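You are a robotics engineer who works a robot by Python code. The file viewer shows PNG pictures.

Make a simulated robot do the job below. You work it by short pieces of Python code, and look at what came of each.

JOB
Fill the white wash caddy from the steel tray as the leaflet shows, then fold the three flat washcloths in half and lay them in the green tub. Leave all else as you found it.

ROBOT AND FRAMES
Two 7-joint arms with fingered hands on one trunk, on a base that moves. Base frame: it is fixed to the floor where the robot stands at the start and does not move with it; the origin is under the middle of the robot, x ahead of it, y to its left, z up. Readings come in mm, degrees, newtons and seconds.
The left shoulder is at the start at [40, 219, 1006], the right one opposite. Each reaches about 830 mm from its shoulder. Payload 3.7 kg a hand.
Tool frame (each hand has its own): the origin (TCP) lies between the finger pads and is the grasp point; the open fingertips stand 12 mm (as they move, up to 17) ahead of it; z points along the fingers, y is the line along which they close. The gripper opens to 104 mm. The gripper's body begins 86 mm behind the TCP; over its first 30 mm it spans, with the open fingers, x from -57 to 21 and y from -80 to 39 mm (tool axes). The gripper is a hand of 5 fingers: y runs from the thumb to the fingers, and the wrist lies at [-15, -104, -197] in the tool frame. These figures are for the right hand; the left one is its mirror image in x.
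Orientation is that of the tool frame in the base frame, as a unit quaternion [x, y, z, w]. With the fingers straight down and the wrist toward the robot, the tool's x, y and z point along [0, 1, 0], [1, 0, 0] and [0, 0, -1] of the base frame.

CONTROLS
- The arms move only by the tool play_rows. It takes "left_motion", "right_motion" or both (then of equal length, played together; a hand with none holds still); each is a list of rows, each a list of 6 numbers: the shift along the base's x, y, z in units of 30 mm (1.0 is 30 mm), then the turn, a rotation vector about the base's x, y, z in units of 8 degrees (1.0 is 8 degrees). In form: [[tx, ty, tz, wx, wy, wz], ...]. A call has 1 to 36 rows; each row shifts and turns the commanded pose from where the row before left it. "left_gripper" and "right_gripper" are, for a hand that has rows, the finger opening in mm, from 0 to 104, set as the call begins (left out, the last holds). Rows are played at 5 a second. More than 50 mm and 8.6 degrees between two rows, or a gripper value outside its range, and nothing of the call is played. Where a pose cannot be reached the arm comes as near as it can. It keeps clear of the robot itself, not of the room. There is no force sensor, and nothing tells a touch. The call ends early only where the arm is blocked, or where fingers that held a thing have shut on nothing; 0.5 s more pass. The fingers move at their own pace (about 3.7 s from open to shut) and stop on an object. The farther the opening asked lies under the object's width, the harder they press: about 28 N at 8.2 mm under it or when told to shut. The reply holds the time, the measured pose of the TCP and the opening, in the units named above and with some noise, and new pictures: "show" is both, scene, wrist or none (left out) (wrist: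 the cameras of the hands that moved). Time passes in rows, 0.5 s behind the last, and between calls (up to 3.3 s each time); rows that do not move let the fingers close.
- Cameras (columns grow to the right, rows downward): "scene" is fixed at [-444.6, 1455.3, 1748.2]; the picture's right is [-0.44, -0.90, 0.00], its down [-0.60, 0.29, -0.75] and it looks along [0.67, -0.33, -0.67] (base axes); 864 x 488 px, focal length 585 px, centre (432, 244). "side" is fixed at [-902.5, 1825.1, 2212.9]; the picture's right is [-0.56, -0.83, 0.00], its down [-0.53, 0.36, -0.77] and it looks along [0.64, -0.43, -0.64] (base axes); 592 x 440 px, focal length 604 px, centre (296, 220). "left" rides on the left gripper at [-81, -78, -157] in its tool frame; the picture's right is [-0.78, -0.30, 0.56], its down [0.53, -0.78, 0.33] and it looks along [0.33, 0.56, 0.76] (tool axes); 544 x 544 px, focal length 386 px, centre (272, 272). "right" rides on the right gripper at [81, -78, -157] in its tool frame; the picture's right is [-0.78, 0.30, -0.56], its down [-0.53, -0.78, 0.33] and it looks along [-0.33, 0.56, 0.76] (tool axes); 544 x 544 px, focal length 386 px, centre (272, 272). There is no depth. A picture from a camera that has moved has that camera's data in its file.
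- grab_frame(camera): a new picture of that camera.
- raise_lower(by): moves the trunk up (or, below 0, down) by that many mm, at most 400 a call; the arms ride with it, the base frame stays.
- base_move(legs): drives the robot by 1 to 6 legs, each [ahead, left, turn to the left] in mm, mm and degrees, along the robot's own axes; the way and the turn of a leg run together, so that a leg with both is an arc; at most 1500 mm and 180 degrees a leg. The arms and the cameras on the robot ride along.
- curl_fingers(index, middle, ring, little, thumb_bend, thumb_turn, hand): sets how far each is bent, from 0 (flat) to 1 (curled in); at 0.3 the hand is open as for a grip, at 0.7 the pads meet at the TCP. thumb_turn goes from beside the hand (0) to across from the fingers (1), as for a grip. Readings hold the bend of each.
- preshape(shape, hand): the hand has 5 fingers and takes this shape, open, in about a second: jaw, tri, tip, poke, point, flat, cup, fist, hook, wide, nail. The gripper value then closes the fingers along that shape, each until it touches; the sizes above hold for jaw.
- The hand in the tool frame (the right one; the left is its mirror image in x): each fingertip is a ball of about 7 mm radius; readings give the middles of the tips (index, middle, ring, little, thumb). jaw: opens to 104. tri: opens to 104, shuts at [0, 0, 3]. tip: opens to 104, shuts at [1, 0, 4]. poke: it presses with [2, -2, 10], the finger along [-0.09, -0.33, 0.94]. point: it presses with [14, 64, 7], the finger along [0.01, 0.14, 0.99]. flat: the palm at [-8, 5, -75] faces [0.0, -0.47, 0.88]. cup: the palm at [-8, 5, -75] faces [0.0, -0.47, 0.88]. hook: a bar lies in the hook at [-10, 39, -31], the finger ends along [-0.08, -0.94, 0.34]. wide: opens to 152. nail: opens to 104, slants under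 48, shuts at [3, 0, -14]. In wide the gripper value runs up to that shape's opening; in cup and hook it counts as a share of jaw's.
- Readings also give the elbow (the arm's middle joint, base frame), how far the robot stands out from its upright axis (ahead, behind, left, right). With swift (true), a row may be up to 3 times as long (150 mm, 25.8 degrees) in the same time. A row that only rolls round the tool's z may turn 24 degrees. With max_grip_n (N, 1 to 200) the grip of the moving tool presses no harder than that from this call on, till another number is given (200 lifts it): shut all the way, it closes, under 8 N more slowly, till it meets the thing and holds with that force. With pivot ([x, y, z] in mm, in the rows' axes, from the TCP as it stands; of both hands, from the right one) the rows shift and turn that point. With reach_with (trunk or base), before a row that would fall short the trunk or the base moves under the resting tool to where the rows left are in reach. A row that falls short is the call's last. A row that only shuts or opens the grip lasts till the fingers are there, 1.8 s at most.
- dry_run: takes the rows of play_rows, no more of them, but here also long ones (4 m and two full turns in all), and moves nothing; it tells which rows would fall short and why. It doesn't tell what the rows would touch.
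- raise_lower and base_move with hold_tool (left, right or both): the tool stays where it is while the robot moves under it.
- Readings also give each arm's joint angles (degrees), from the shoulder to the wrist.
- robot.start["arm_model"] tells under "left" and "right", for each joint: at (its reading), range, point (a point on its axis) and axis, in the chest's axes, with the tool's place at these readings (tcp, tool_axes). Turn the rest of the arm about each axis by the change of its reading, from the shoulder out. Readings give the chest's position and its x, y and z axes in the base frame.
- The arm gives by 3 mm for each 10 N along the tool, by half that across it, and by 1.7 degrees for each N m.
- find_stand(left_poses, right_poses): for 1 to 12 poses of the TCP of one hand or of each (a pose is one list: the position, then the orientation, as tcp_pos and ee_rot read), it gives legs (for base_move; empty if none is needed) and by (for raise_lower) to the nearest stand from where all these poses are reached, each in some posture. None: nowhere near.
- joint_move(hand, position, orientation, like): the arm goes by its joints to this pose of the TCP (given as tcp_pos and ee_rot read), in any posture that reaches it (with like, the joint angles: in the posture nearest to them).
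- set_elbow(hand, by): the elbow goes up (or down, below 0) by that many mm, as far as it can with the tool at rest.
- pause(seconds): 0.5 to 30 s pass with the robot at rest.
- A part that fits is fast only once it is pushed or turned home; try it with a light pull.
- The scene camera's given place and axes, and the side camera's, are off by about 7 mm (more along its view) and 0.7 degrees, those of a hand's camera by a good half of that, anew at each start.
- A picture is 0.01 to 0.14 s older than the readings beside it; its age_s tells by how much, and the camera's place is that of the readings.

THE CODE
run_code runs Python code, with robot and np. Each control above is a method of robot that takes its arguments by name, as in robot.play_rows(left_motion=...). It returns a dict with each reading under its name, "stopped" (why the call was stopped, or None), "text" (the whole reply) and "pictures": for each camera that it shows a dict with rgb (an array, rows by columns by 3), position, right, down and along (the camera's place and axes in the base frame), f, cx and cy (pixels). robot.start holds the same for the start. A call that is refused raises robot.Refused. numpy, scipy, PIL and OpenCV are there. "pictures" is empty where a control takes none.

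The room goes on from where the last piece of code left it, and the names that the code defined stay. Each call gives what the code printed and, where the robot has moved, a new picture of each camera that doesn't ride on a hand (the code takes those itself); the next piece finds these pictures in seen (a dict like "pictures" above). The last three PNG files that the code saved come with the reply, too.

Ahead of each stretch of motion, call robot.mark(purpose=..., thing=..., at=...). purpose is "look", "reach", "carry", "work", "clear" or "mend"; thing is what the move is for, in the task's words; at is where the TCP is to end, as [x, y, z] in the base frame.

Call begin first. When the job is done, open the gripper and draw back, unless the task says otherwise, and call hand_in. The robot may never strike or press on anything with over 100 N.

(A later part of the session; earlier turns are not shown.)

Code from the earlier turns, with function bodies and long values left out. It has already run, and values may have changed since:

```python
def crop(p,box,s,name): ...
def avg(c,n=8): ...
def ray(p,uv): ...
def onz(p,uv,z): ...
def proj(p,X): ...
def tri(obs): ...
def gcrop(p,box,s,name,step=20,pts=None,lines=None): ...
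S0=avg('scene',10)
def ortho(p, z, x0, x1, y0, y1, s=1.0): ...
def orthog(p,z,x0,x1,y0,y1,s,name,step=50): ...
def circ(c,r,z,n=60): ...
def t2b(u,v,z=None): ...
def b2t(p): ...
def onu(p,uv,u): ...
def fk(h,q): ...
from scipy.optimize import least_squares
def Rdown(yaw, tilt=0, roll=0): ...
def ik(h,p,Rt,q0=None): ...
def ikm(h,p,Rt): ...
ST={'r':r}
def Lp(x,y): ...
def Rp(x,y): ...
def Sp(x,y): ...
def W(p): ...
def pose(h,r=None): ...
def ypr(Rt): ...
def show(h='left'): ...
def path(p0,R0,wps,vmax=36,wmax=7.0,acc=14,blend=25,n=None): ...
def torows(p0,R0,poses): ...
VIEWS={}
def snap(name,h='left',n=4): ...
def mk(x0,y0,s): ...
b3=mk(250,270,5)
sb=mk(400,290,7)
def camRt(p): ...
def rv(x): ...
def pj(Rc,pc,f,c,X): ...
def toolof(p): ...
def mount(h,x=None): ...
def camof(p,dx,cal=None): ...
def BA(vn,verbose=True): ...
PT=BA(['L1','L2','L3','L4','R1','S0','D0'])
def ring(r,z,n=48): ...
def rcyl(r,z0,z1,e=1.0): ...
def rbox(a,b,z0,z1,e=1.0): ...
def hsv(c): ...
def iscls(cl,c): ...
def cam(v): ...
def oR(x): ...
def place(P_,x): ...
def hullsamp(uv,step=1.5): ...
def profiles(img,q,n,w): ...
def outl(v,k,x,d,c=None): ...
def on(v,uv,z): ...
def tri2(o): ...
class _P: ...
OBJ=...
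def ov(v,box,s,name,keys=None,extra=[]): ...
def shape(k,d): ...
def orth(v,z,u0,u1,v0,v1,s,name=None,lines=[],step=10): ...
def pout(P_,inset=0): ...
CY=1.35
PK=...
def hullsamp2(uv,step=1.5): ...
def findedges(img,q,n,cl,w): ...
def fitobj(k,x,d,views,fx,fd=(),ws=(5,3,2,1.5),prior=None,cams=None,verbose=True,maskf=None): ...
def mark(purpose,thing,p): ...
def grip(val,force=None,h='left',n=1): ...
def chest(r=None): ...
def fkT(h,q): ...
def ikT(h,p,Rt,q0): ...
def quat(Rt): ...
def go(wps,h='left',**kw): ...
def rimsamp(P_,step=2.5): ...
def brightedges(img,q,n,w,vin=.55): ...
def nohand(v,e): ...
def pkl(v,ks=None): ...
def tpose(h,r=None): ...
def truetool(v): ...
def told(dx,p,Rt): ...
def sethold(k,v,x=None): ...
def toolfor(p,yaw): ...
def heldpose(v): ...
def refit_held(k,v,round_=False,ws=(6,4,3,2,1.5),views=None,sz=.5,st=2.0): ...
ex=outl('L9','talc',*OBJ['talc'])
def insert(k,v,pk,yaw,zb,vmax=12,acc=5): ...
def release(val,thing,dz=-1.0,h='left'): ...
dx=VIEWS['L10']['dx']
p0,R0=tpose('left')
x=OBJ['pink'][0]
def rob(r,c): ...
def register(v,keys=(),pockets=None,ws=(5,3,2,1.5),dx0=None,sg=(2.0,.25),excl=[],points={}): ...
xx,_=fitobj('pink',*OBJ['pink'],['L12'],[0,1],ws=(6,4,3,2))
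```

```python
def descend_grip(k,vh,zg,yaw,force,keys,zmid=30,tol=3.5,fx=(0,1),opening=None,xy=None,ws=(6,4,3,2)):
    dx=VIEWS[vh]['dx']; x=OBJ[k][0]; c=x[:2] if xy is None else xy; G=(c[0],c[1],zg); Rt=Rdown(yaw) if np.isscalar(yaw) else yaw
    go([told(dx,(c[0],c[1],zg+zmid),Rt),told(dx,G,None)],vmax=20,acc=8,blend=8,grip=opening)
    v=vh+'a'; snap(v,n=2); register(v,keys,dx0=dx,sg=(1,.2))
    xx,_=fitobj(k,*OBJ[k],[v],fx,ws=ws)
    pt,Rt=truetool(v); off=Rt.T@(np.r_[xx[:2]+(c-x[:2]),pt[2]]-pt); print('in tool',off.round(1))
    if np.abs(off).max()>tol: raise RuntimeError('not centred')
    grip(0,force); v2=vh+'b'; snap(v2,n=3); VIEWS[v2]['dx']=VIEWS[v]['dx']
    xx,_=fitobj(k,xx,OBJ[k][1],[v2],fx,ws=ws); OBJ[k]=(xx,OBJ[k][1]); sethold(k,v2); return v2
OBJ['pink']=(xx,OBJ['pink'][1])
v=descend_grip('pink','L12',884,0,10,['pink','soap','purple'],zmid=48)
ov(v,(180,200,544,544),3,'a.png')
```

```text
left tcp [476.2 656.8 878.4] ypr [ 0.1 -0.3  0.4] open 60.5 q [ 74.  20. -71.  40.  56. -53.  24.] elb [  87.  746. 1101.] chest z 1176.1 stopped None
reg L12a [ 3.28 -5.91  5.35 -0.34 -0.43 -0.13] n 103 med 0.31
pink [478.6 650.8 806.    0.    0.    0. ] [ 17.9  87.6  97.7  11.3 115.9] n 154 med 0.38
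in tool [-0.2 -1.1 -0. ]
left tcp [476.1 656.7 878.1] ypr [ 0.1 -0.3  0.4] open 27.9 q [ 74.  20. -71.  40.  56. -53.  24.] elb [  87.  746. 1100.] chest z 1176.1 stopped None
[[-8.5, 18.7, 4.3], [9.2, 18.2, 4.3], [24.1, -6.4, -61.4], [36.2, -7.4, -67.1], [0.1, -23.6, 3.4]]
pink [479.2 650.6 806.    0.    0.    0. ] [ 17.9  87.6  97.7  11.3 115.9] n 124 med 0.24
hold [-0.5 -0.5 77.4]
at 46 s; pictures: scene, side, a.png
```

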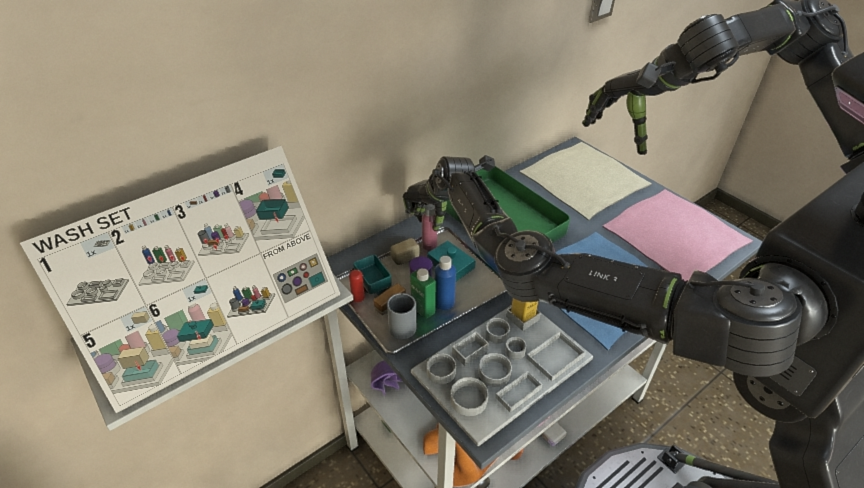

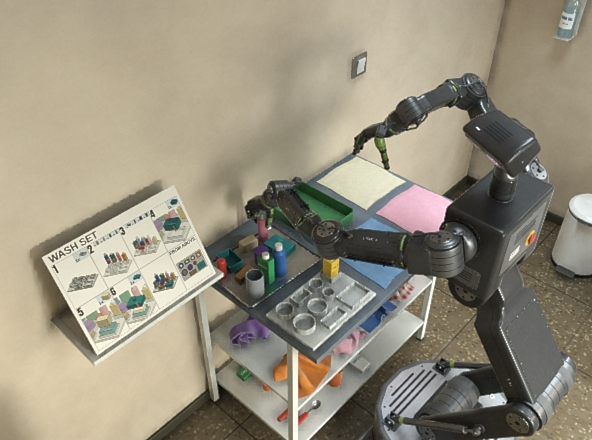

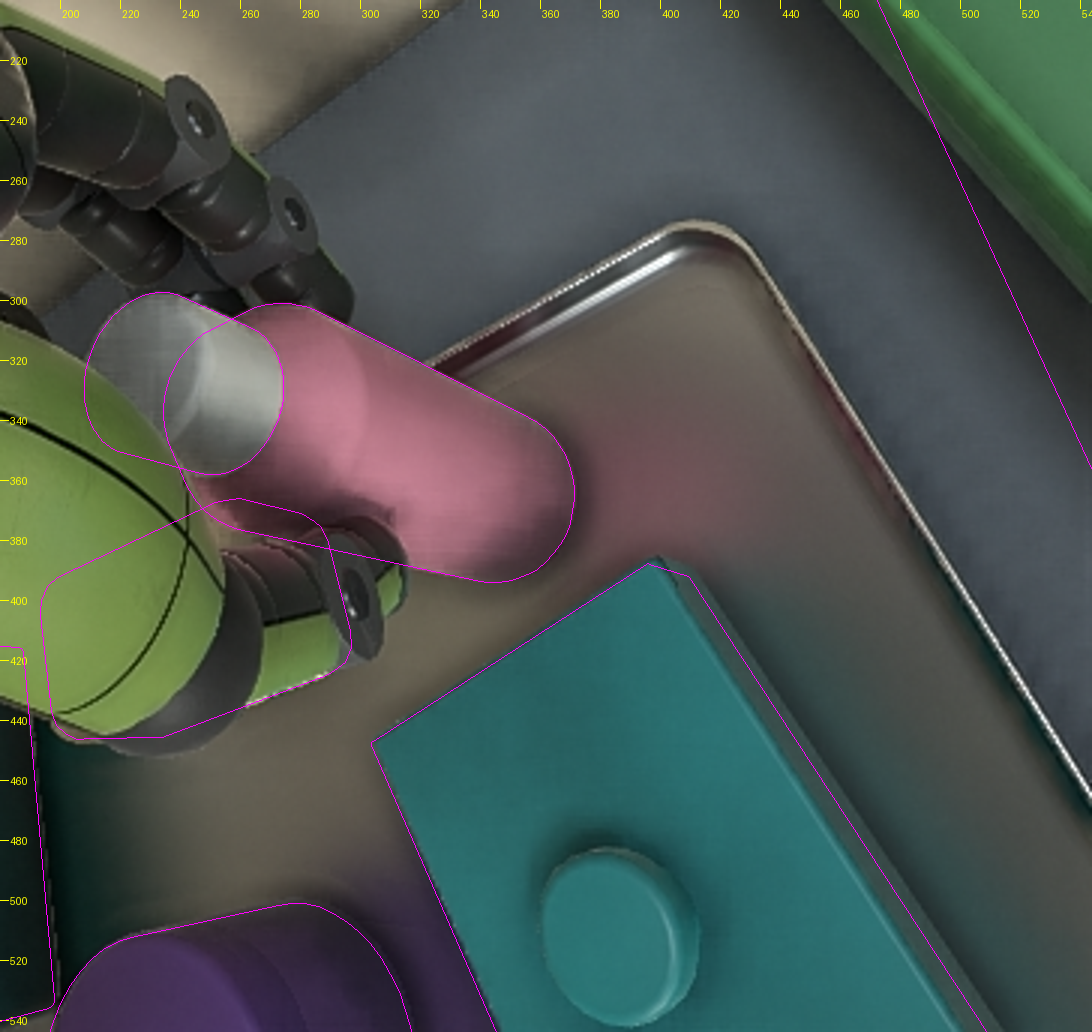

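```python
def heldhull(k,v): return outl(v,k,heldpose(v),OBJ[k][1])
def ov(v,box,s,name,keys=None,extra=[]):
    L=[]; c=cam(v)
    for k in (keys if keys is not None else OBJ):
        if ((place(shape(k,OBJ[k][1])[0][1],OBJ[k][0])-c[1])@c[0])[:,2].min()>60: L+=outl(v,k,*OBJ[k])
    return gcrop(VIEWS[v],box,s,name,lines=L+extra)
dx=VIEWS['L12b']['dx']; dxc=VIEWS['L11']['dx']
pk=PK['pink']; tp,tR=toolfor((pk[0],pk[1],846),0); p0,R0=truetool('L12b')
mark('carry','pink bottle',tp-[0,0,34])
go([told(dx,p0+[0,0,66],R0),told(dx,(330,660,948),tR),told(dxc,(255,675,942),tR),told(dxc,tp+[8,0,8],tR),told(dxc,tp,tR)],vmax=32,acc=9,blend=20)
snap('L13'); ex=heldhull('pink','L12b'); register('L13',['blue','talc'],dx0=dxc,excl=ex,sg=(2,.3))
x=refit_held('pink','L13',round_=True)
ov('L13',(140,170,544,544),3,'a.png',extra=pkl('L13'))
```

```text
left tcp [177.4 708.3 923.2] ypr [0.8 0.4 0.3] open 27.3 q [ 65.  73. -74. 131.  46. -70.  64.] elb [-104.  955. 1133.] chest z 1175.7 stopped None
reg L13 [ 2.64 -3.72 -0.95  0.16  0.08 -0.75] n 334 med 0.42
pink [179.8 705.1 844.7   0.1   0.9   0.1] [ 17.9  87.6  97.7  11.3 115.9] n 164 med 0.21
pred [180.1 704.9 844.7   0.1   0.4  -0.2]
hold [-0.2 -0.8 77.4]
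at 50 s; pictures: scene, side, a.png
```

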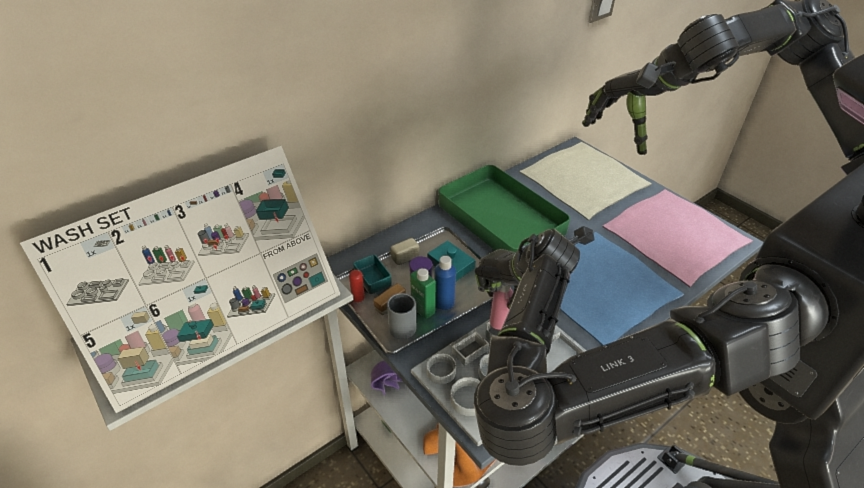

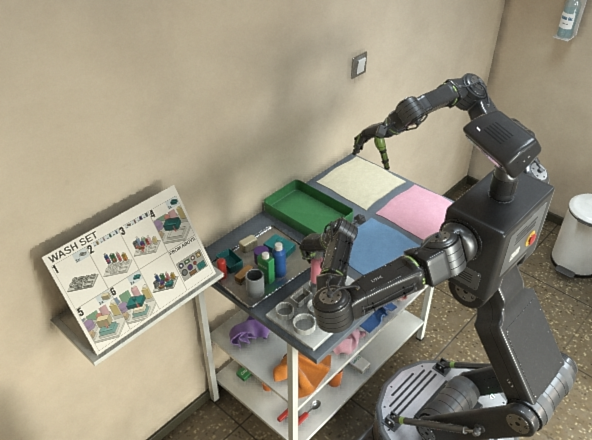

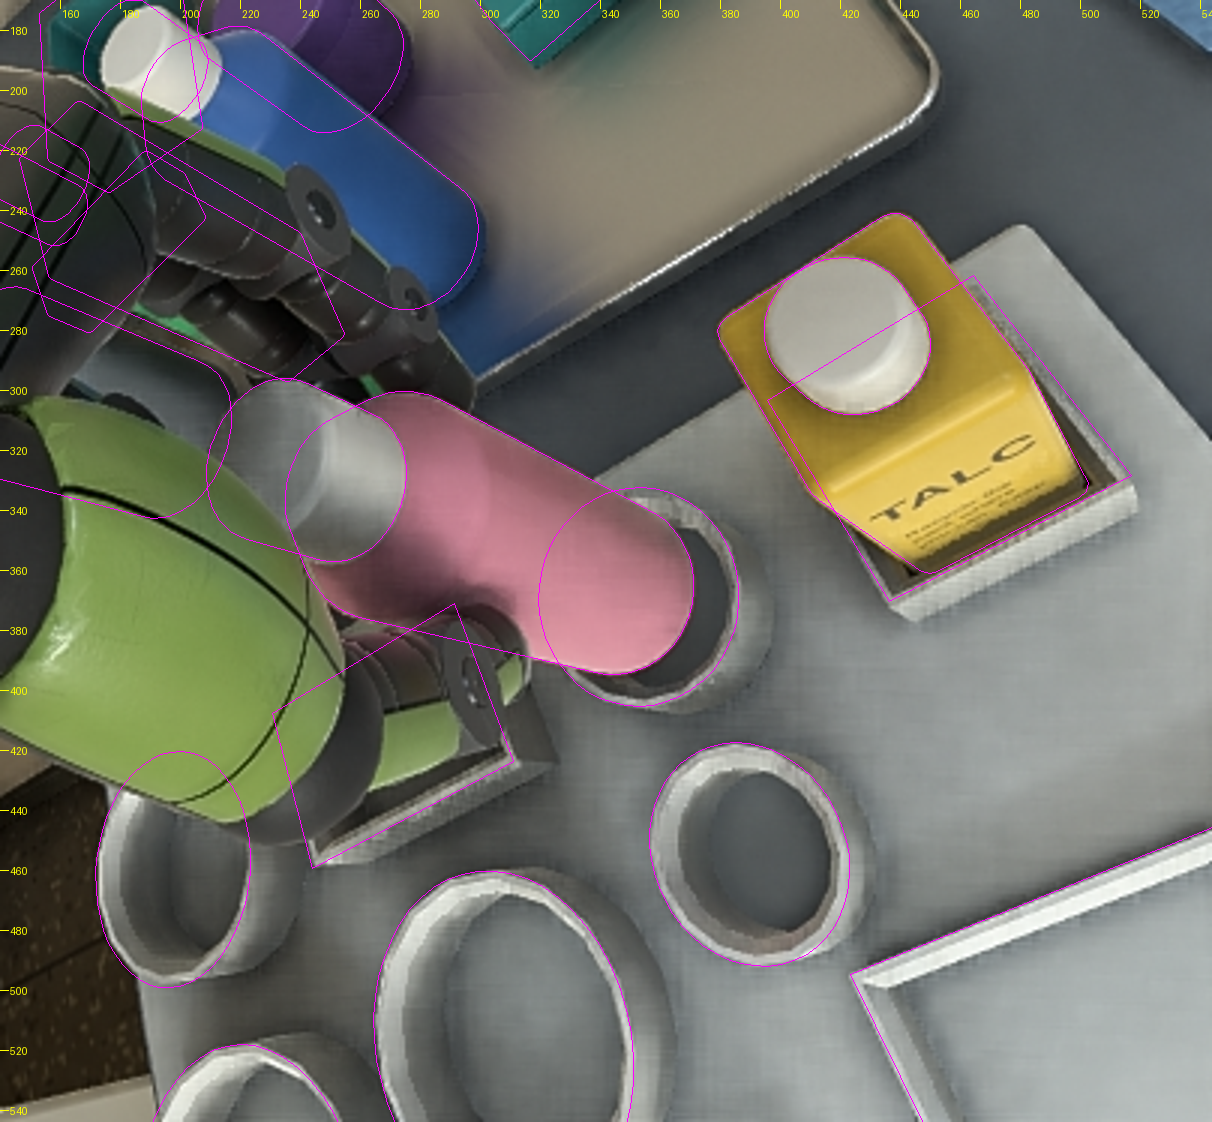

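```python
register('L13',['blue','purple'],dx0=dxc,excl=ex,sg=(2,.3))
x=heldpose('L13'); OBJ['pink']=(x,OBJ['pink'][1]); print(x.round(1))
print(fitobj('talc',*OBJ['talc'],['L13'],[0,1,2,3],ws=(4,3,2)))
ov('L13',(140,100,544,544),3,'a.png',extra=pkl('L13'))
```

```text
reg L13 [ 2.02 -4.01  2.84 -0.16 -0.22 -0.39] n 245 med 0.26
[179.6 704.4 848.5   0.4   0.6  -0.2]
talc [179.2 634.3 817.1   1.3   0.    0. ] [37.5 37.  79.4 11.1 92.3  3.2] n 263 med 0.25
(array([179.20111823, 634.28550504, 817.0983371 ,   1.31828122,   0.        ,   0.        ]), array([37.51316365, 36.99425107, 79.39346356, 11.08221927, 92.31809376,  3.2181357 ]))
at 50 s; pictures: a.png
```

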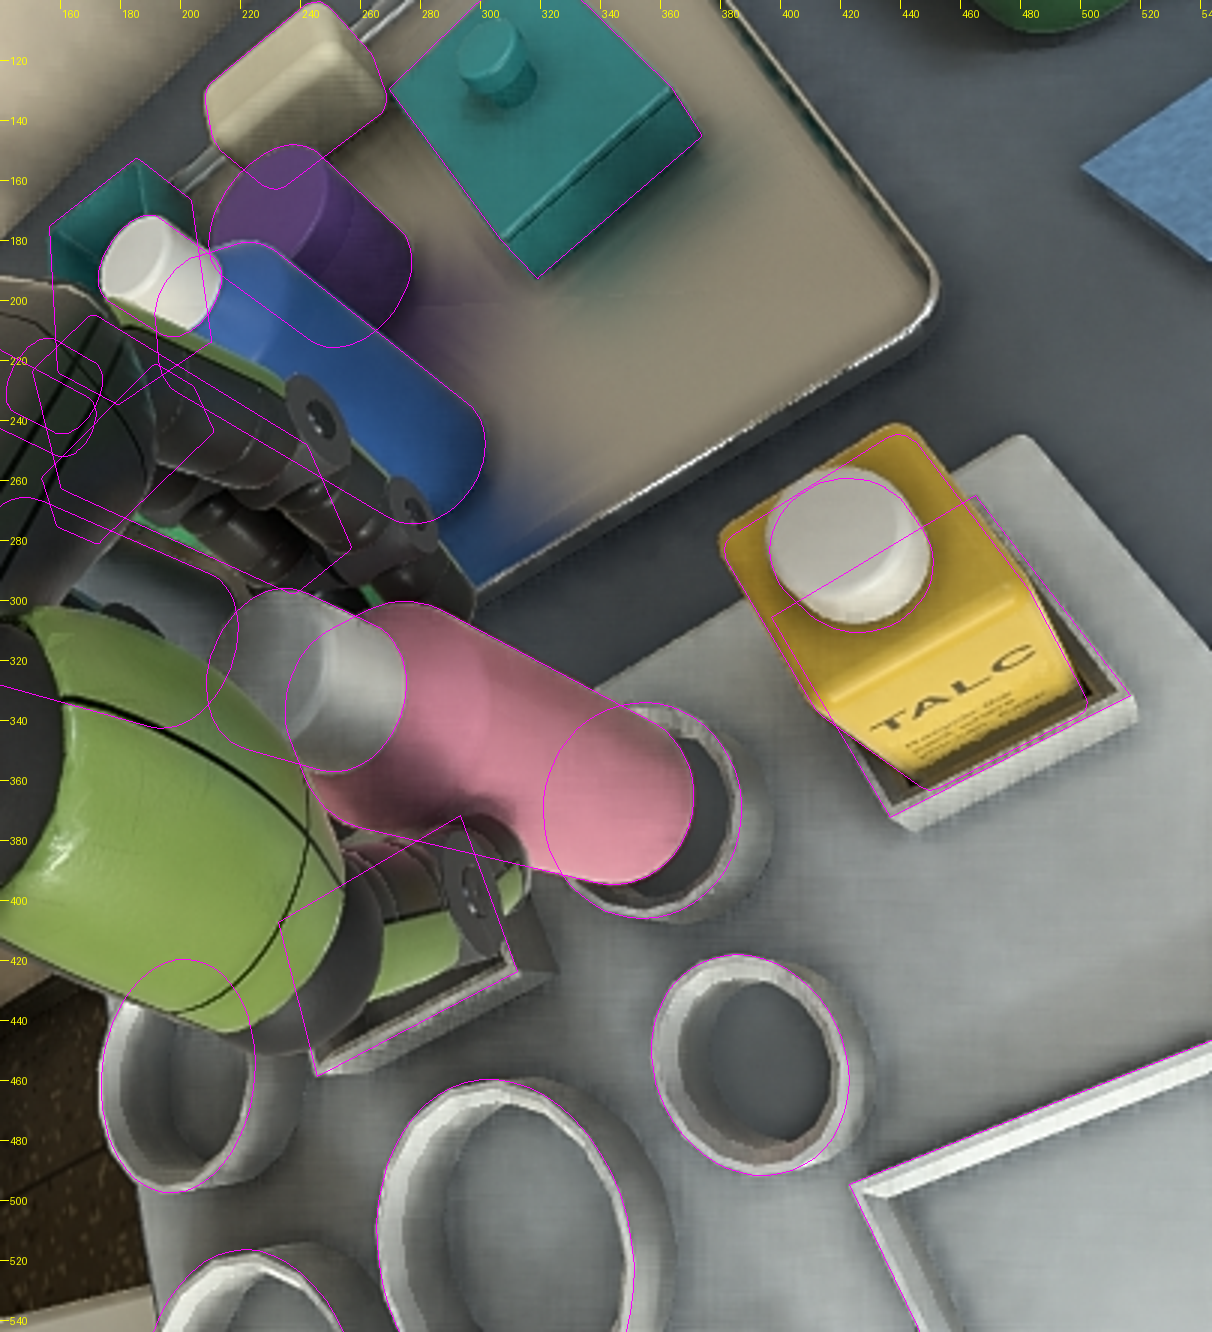

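```python
def zunder(v,xy,uv):
    s=least_squares(lambda z:pj(*cam(v),np.array([xy[0],xy[1],z[0]]))-uv,[815.]); return s.x[0].round(1),s.fun.round(1)
c3=pout(PK['talc']); print(c3.round(1)); g3=pout(PK['green'])
print(zunder('L10',c3[2],(140+808/3,170+651/3)),zunder('L11',c3[2],(140+764/3,170+646/3)),zunder('L3',c3[2],b3(1262,348)),zunder('L13',c3[2],(140+1139/3,100+716/3)),zunder('L13',g3[2],(140+559/3,100+971/3)))
print(zunder('S0',c3[3],sb(860,281)),zunder('S0',g3[3],sb(452,527)))
gcrop(VIEWS['L13'],(370,230,530,390),7,'a.png')
```

```text
[[202.9 659.4 835.4]
 [204.1 611.4 835.4]
 [156.1 610.2 835.4]
 [154.9 658.2 835.4]
 [202.9 659.4 835.4]]
(np.float64(815.5), array([ 0.4, -1.2])) (np.float64(813.9), array([ 0.8, -2.2])) (np.float64(815.0), array([-0.2,  0.1])) (np.float64(816.6), array([-0.2,  0.1])) (np.float64(815.3), array([-0.1,  1.4]))
(np.float64(816.2), array([-0.3, -0. ])) (np.float64(817.0), array([0.1, 0. ]))
at 50 s; pictures: a.png
```

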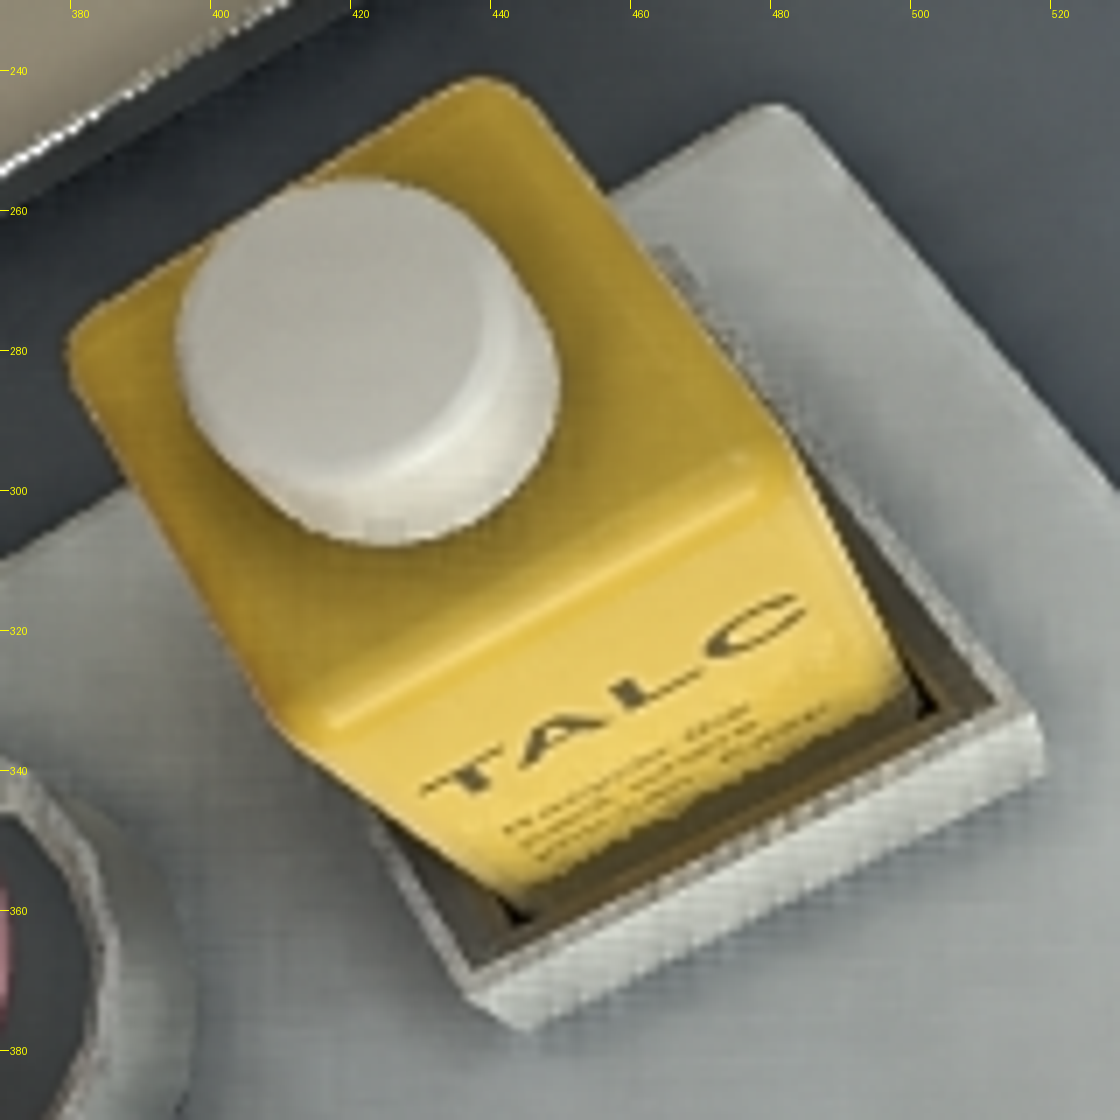

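```python
ZF=815.5
OBJ['talc']=(np.array([179.2,634.3,816.5,1.3,0,0]),OBJ['talc'][1])
insert('pink','L13',PK['pink'],0.4,ZF)
snap('L14'); register('L14',['blue','purple'],dx0=VIEWS['L13']['dx'],excl=ex,sg=(1.5,.3))
x=refit_held('pink','L14',round_=True,sz=3)
ov('L14',(140,170,544,544),3,'a.png',extra=pkl('L14'))
```

```text
left tcp [177.8 709.3 889.7] ypr [ 0.7  0.3 -0.4] open 27.1 q [ 60.  72. -76. 129.  40. -66.  66.] elb [-106.  954. 1123.] chest z 1175.7 stopped None
reg L14 [ 2.09 -4.37  2.84 -0.27 -0.39 -0.4 ] n 225 med 0.27
pink [184.  706.2 816.6   0.3   1.7  -2.9] [ 17.9  87.6  97.7  11.3 115.9] n 117 med 0.26
pred [180.4 704.  815.2   0.3  -0.3  -0.3]
hold [ 2.   2.9 76. ]
at 51 s; pictures: scene, side, a.png
```

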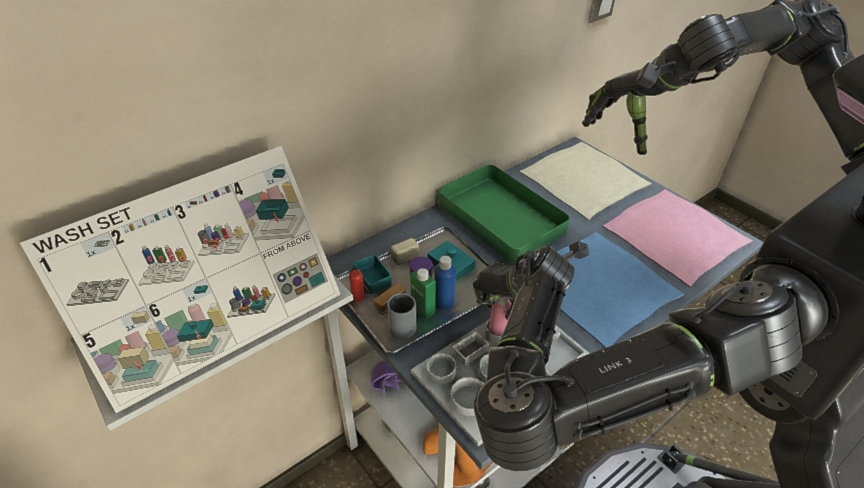

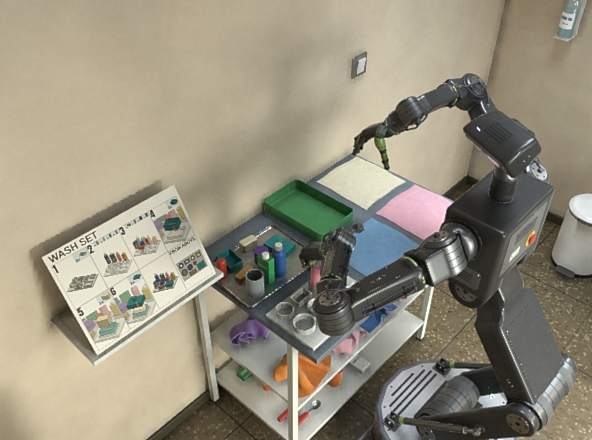

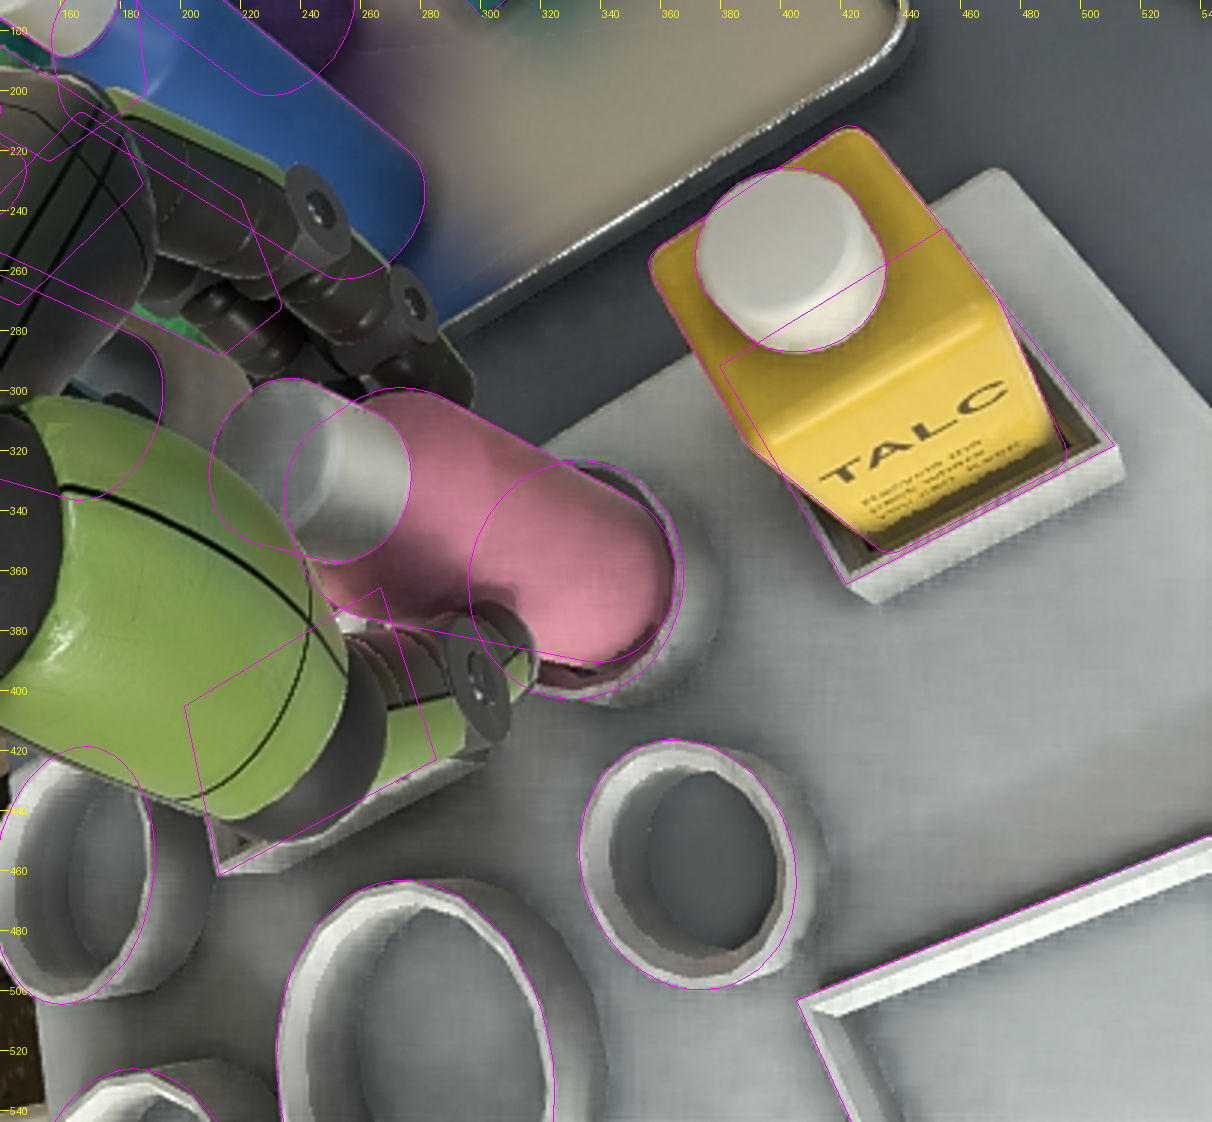

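```python
release(56,'pink bottle',dz=-0.3)
OBJ['pink']=(np.array([179.7,705,816,0,0,0]),OBJ['pink'][1])
dx=VIEWS['L13']['dx']; p0,R0=tpose('left'); x=OBJ['blue'][0]
mark('reach','blue bottle',(x[0],x[1],893))
go([(p0+[0,0,78],R0),told(dx,(x[0]-10,x[1],966),Rdown(0))],grip=66,blend=22)
snap('L15'); register('L15',['blue','green','cup','purple','soap'],dx0=dx,sg=(2,.3))
OBJ['blue']=fitobj('blue',*OBJ['blue'],['L15'],[0,1],ws=(6,4,3,2))
ov('L15',(140,170,544,544),3,'a.png',extra=pkl('L15'))
S2=avg('scene',4); S2['dx']=S0['dx']; VIEWS['S2']=S2; ov('S2',(400,240,600,420),5,'b.png',extra=pkl('S2'))
```

```text
left tcp [178.  709.5 889.5] ypr [ 0.7  0.3 -0.4] open 56.1 q [ 60.  72. -76. 129.  40. -66.  66.] elb [-106.  954. 1123.] chest z 1175.7 stopped None
left tcp [304.8 736.4 962.9] ypr [ 0.4 -0.2  0.1] open 65.1 q [ 74.  60. -71. 102.  58. -69.  44.] elb [ -36.  922. 1132.] chest z 1173.6 stopped None
reg L15 [ 2.16 -3.58  3.37 -0.24 -0.2  -0.32] n 256 med 0.24
blue [316.6 732.5 805.8   0.    0.    0. ] [ 21.8  97.  107.9  11.3 126.9] n 190 med 0.25
at 55 s; pictures: scene, side, a.png, b.png
```

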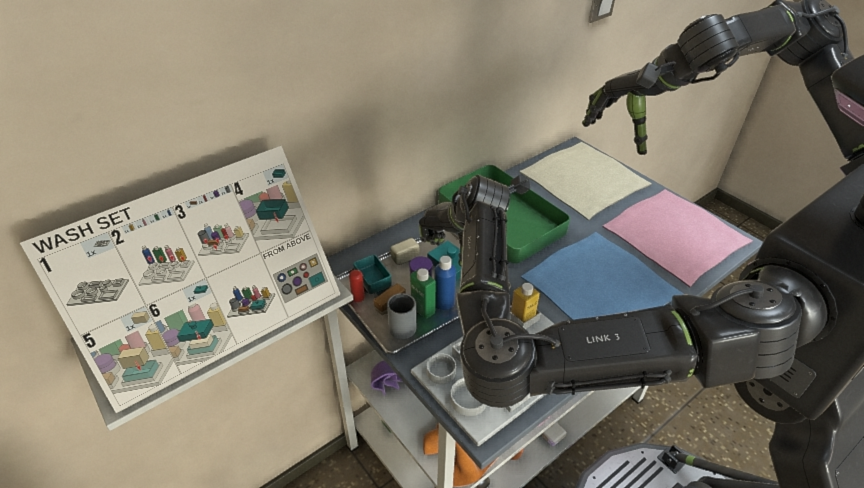

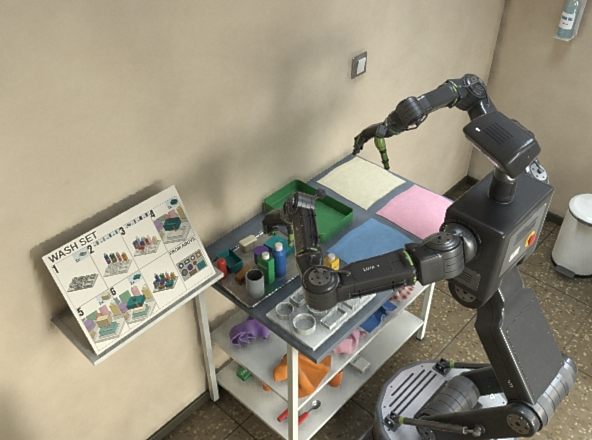

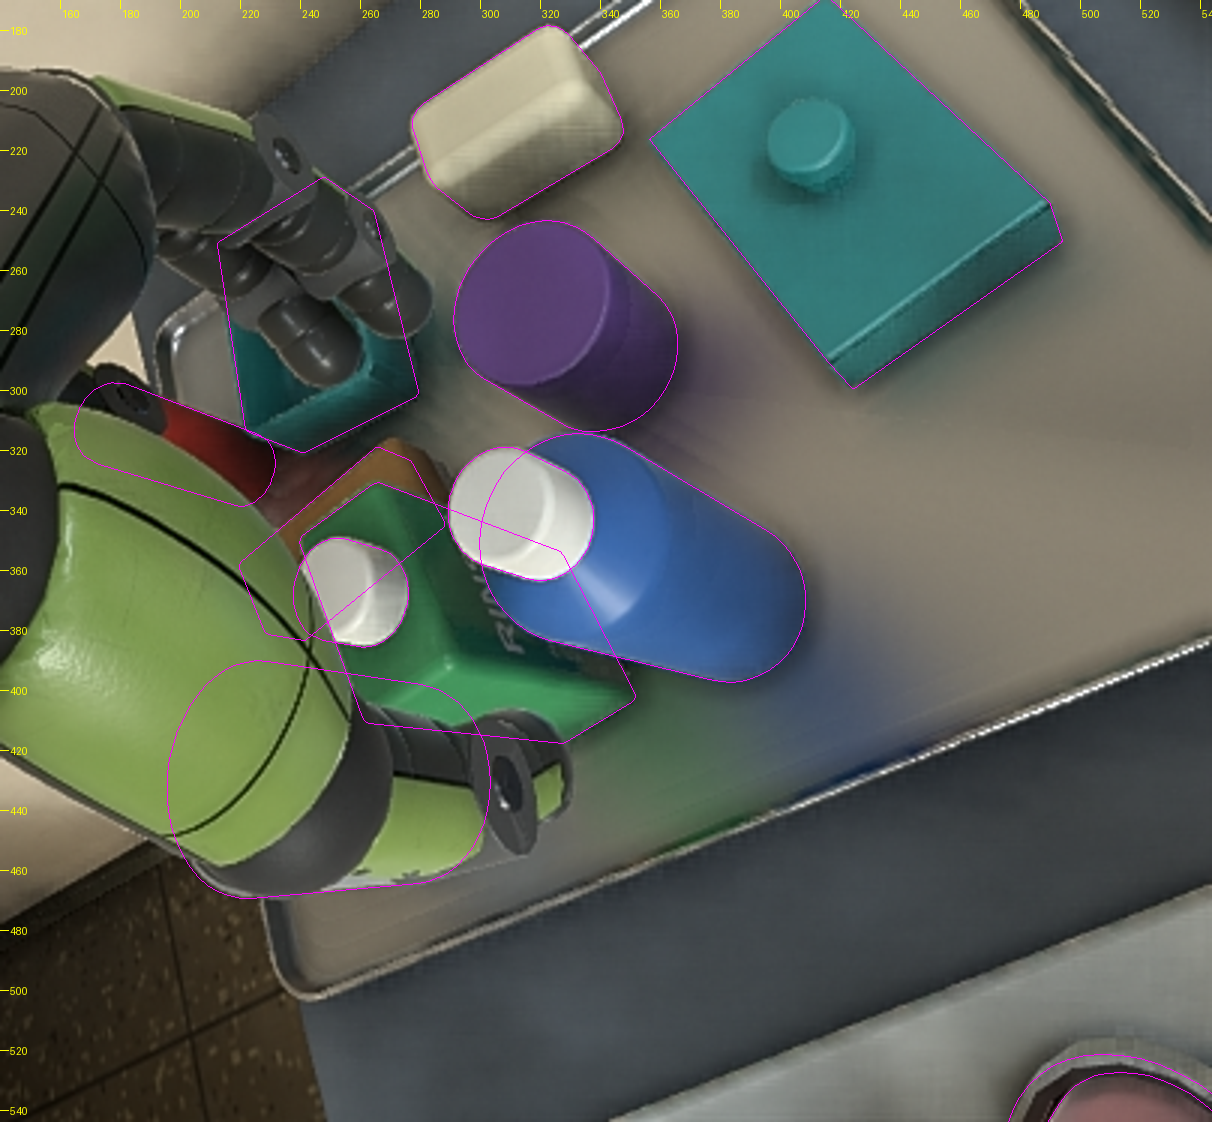

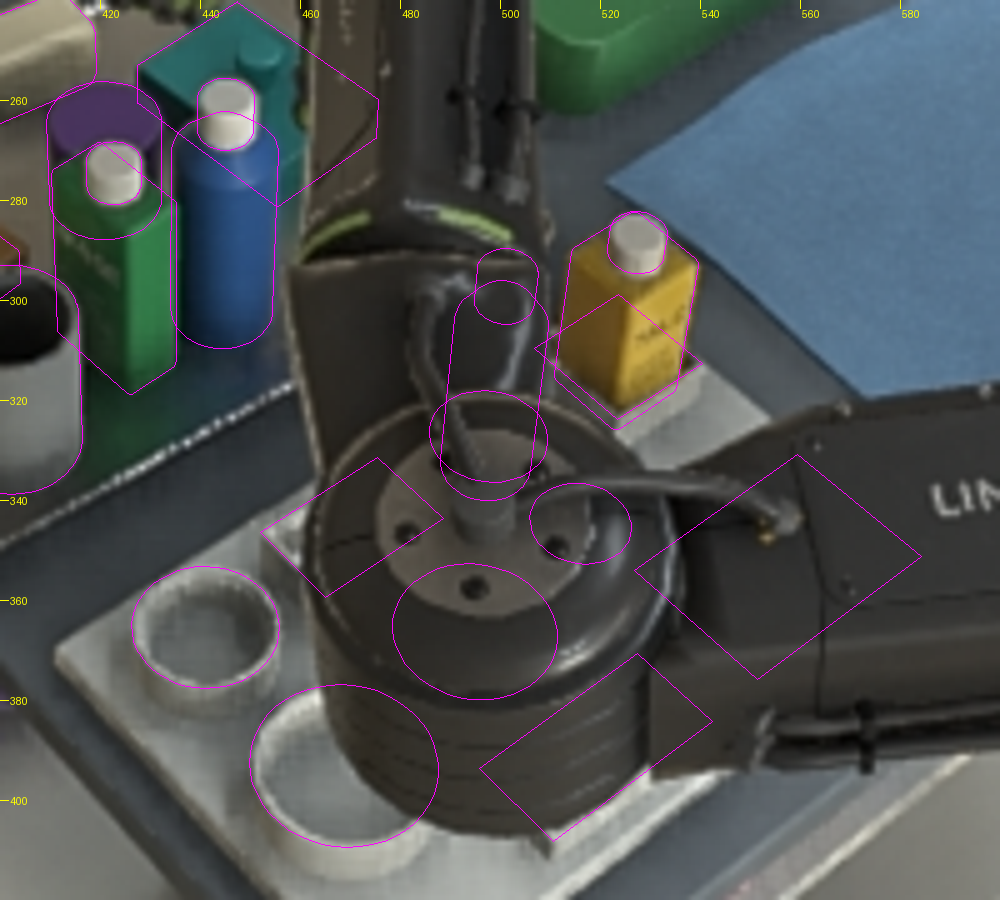

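```python
v=descend_grip('blue','L15',894,0,12,['blue','purple','soap'],zmid=50)
ov(v,(180,200,544,544),3,'a.png')
```

```text
left tcp [314.1 735.5 890.2] ypr [ 0.3 -0.5  0.5] open 65.1 q [ 67.  57. -75.  97.  51. -60.  46.] elb [ -32.  914. 1108.] chest z 1175.7 stopped None
reg L15a [ 2.64 -4.29  3.52 -0.27 -0.22 -0.4 ] n 139 med 0.23
blue [316.7 732.5 805.8   0.    0.    0. ] [ 21.8  97.  107.9  11.3 126.9] n 129 med 0.26
in tool [ 1.3 -0.1  0. ]
left tcp [313.9 735.6 890.5] ypr [ 0.3 -0.5  0.5] open 37.4 q [ 67.  57. -75.  97.  51. -60.  46.] elb [ -32.  914. 1108.] chest z 1175.6 stopped None
[[-7.8, 24.0, 3.7], [8.3, 25.0, 3.9], [25.3, -7.3, -59.8], [35.9, -7.3, -65.8], [0.6, -27.9, 2.7]]
blue [316.  732.6 805.8   0.    0.    0. ] [ 21.8  97.  107.9  11.3 126.9] n 98 med 0.26
hold [ 1.  -0.2 88.2]
at 58 s; pictures: scene, side, a.png
```

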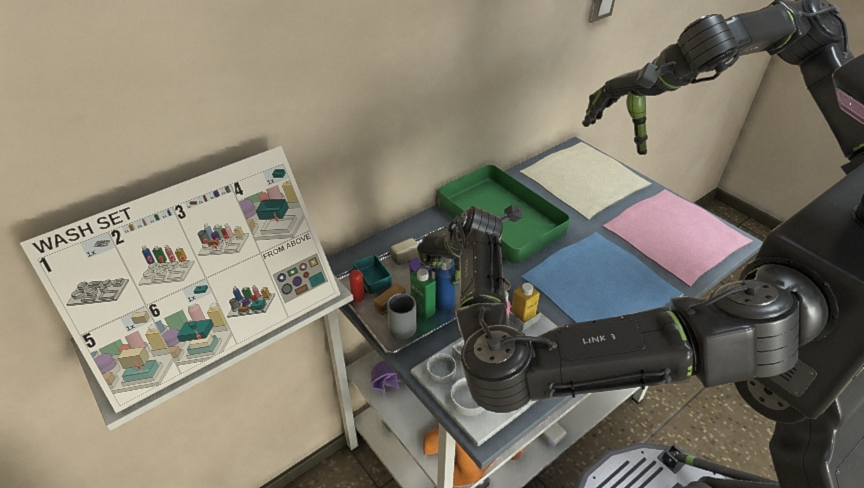

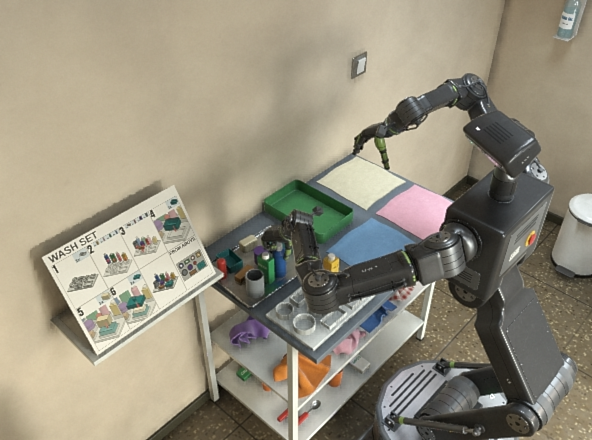

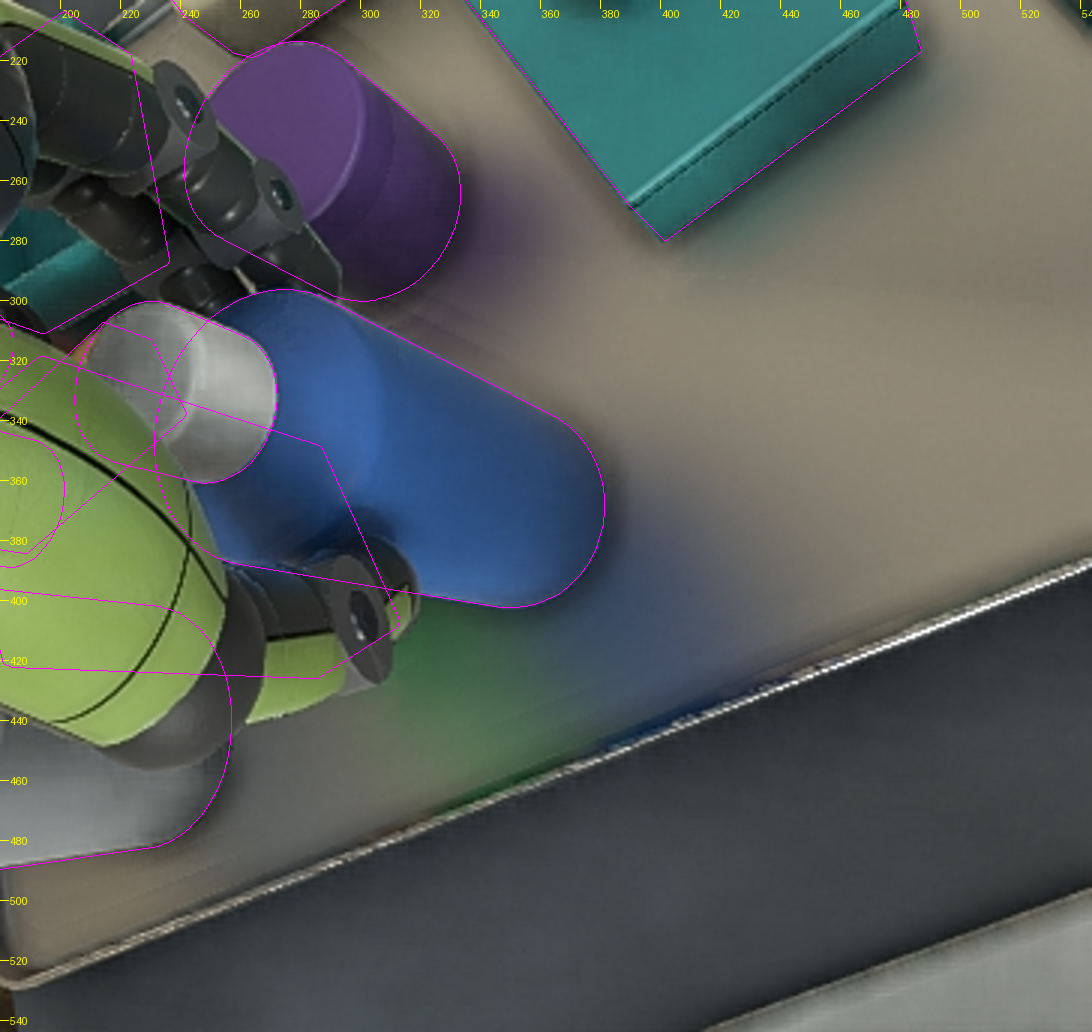

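```python
dx=VIEWS['L15b']['dx']; dxc=VIEWS['L13']['dx']
pk=PK['blue']; tp,tR=toolfor((pk[0],pk[1],846),0); p0,R0=truetool('L15b')
mark('carry','blue bottle',tp-[0,0,30])
go([told(dx,p0+[0,-2,60],R0),told(dx,(255,737,955),tR),told(dxc,(215,815,950),tR),told(dxc,tp+[2,-4,8],tR),told(dxc,tp,tR)],vmax=28,acc=9,blend=18)
snap('L16'); ex=heldhull('blue','L15b'); register('L16',['green','cup','purple'],pockets=['blue','green','purple','cup','red','brush'],dx0=dxc,excl=ex,sg=(2,.3))
x=refit_held('blue','L16',round_=True)
ov('L16',(140,100,544,544),3,'a.png',extra=pkl('L16'))
```

```text
left tcp [173.4 854.5 931.1] ypr [ 0.4 -0.4  0.3] open 35.9 q [ 62.  92. -71. 118.  65. -50.  36.] elb [-198.  976. 1178.] chest z 1175.4 stopped None
reg L16 [ 2.57 -4.59  2.13 -0.1  -0.3  -0.57] n 419 med 0.4
blue [176.2 850.6 842.7  -0.1  -0.8   0.7] [ 21.8  97.  107.9  11.3 126.9] n 95 med 0.07
pred [175.9 851.1 845.   -0.1   0.   -0.1]
hold [ 0.5  0.1 90.5]
at 61 s; pictures: scene, side, a.png
```

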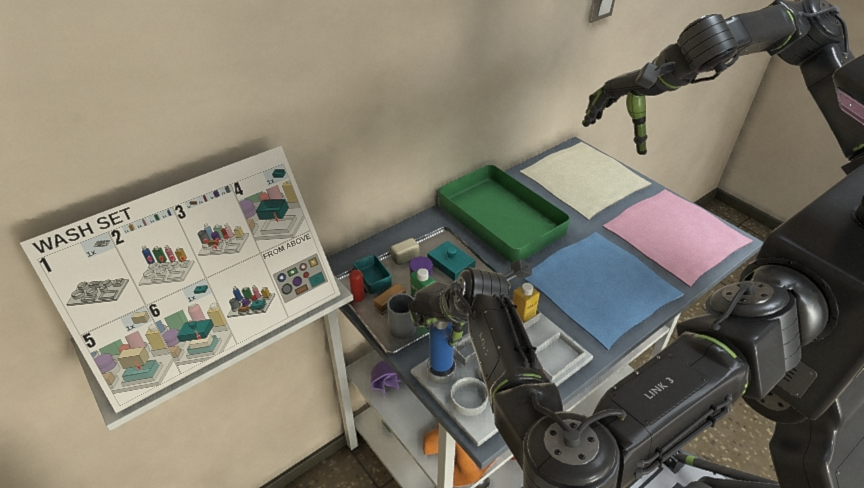

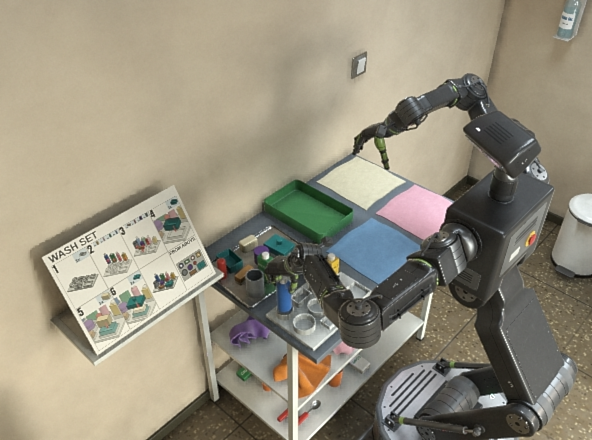

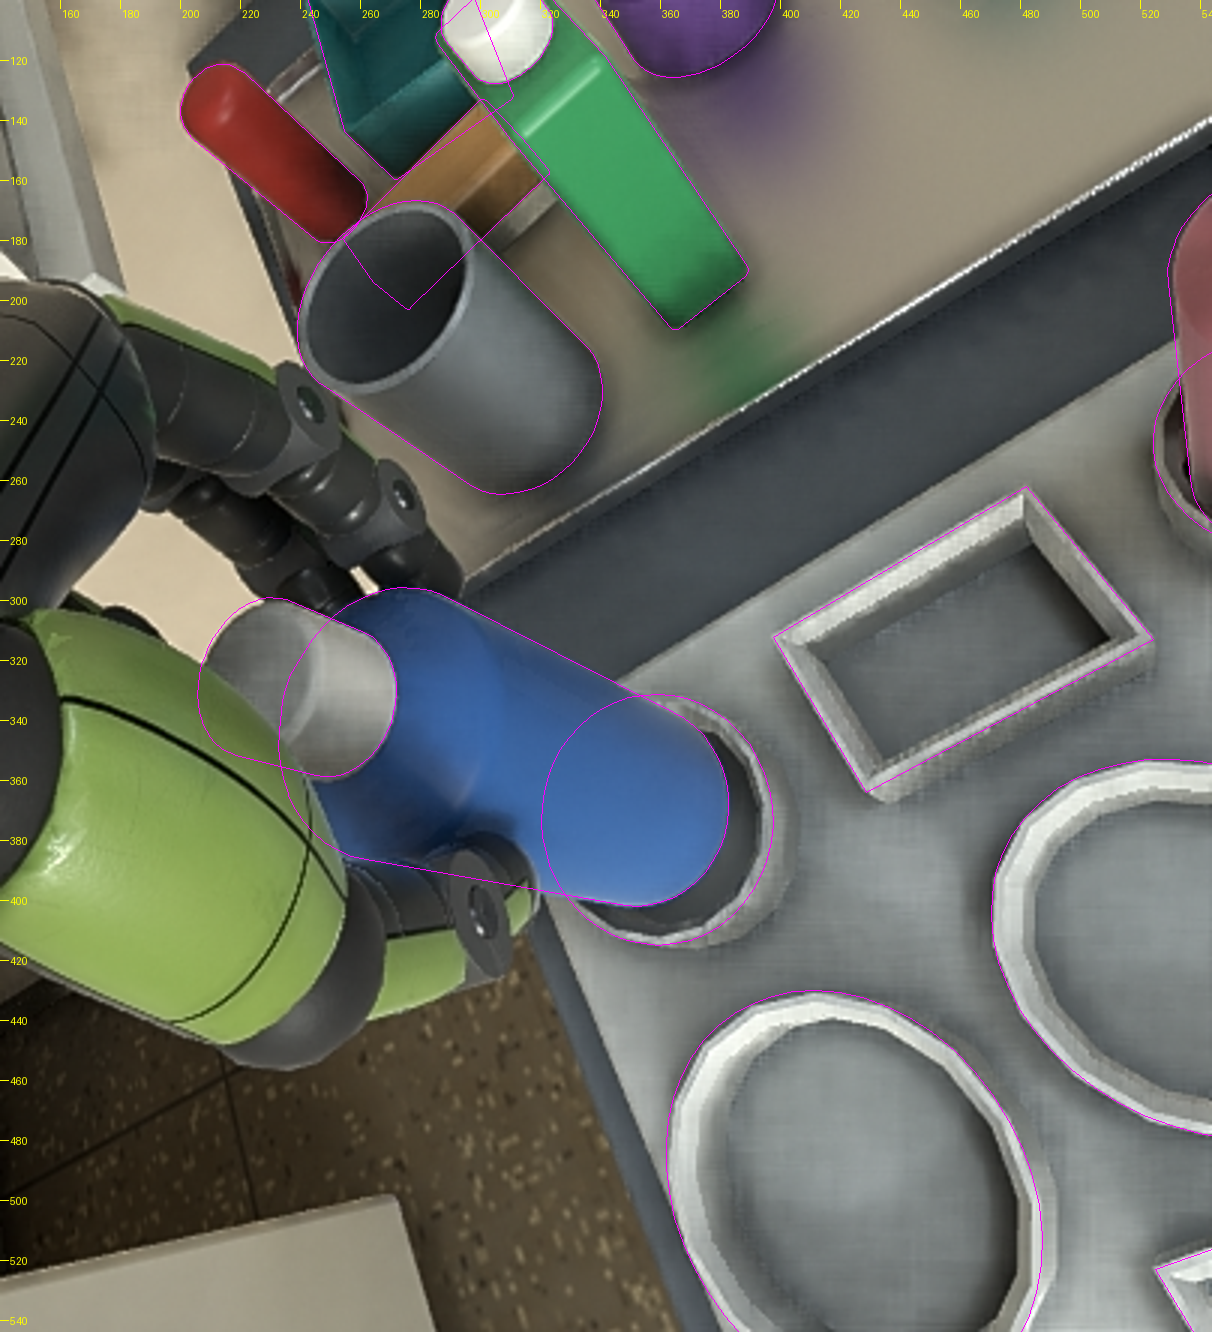

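```python
def ssnap(name,n=4):
    p=avg('scene',n); p['dx']=S0['dx']; VIEWS[name]=p; return p
ssnap('S3'); x=refit_held('blue','L16',round_=True,views=['L16','S3'],ws=(3,2,1.5),sz=2)
insert('blue','L16',PK['blue'],0,ZF+.3)
snap('L17'); register('L17',['green','cup'],pockets=['green','purple','cup'],dx0=VIEWS['L16']['dx'],excl=ex,sg=(1.5,.3))
OBJ['blue']=(heldpose('L17'),OBJ['blue'][1]); print(OBJ['blue'][0].round(1))
ov('L17',(140,170,544,544),3,'a.png',extra=pkl('L17'))
```

```text
blue [176.3 850.6 842.5  -0.1  -0.8   0.7] [ 21.8  97.  107.9  11.3 126.9] n 121 med 0.16
pred [176.2 850.6 842.7  -0.1  -0.8   0.7]
hold [ 0.5  0.2 90.7]
left tcp [170.9 852.9 905.2] ypr [0.4 0.1 1.1] open 35.9 q [ 59.  92. -74. 118.  59. -46.  40.] elb [-197.  976. 1175.] chest z 1175.4 stopped None
reg L17 [ 3.54 -4.91  1.89 -0.12 -0.27 -0.53] n 320 med 0.4
[175.6 850.1 816.2  -0.1  -0.    0.2]
at 62 s; pictures: scene, side, a.png
```

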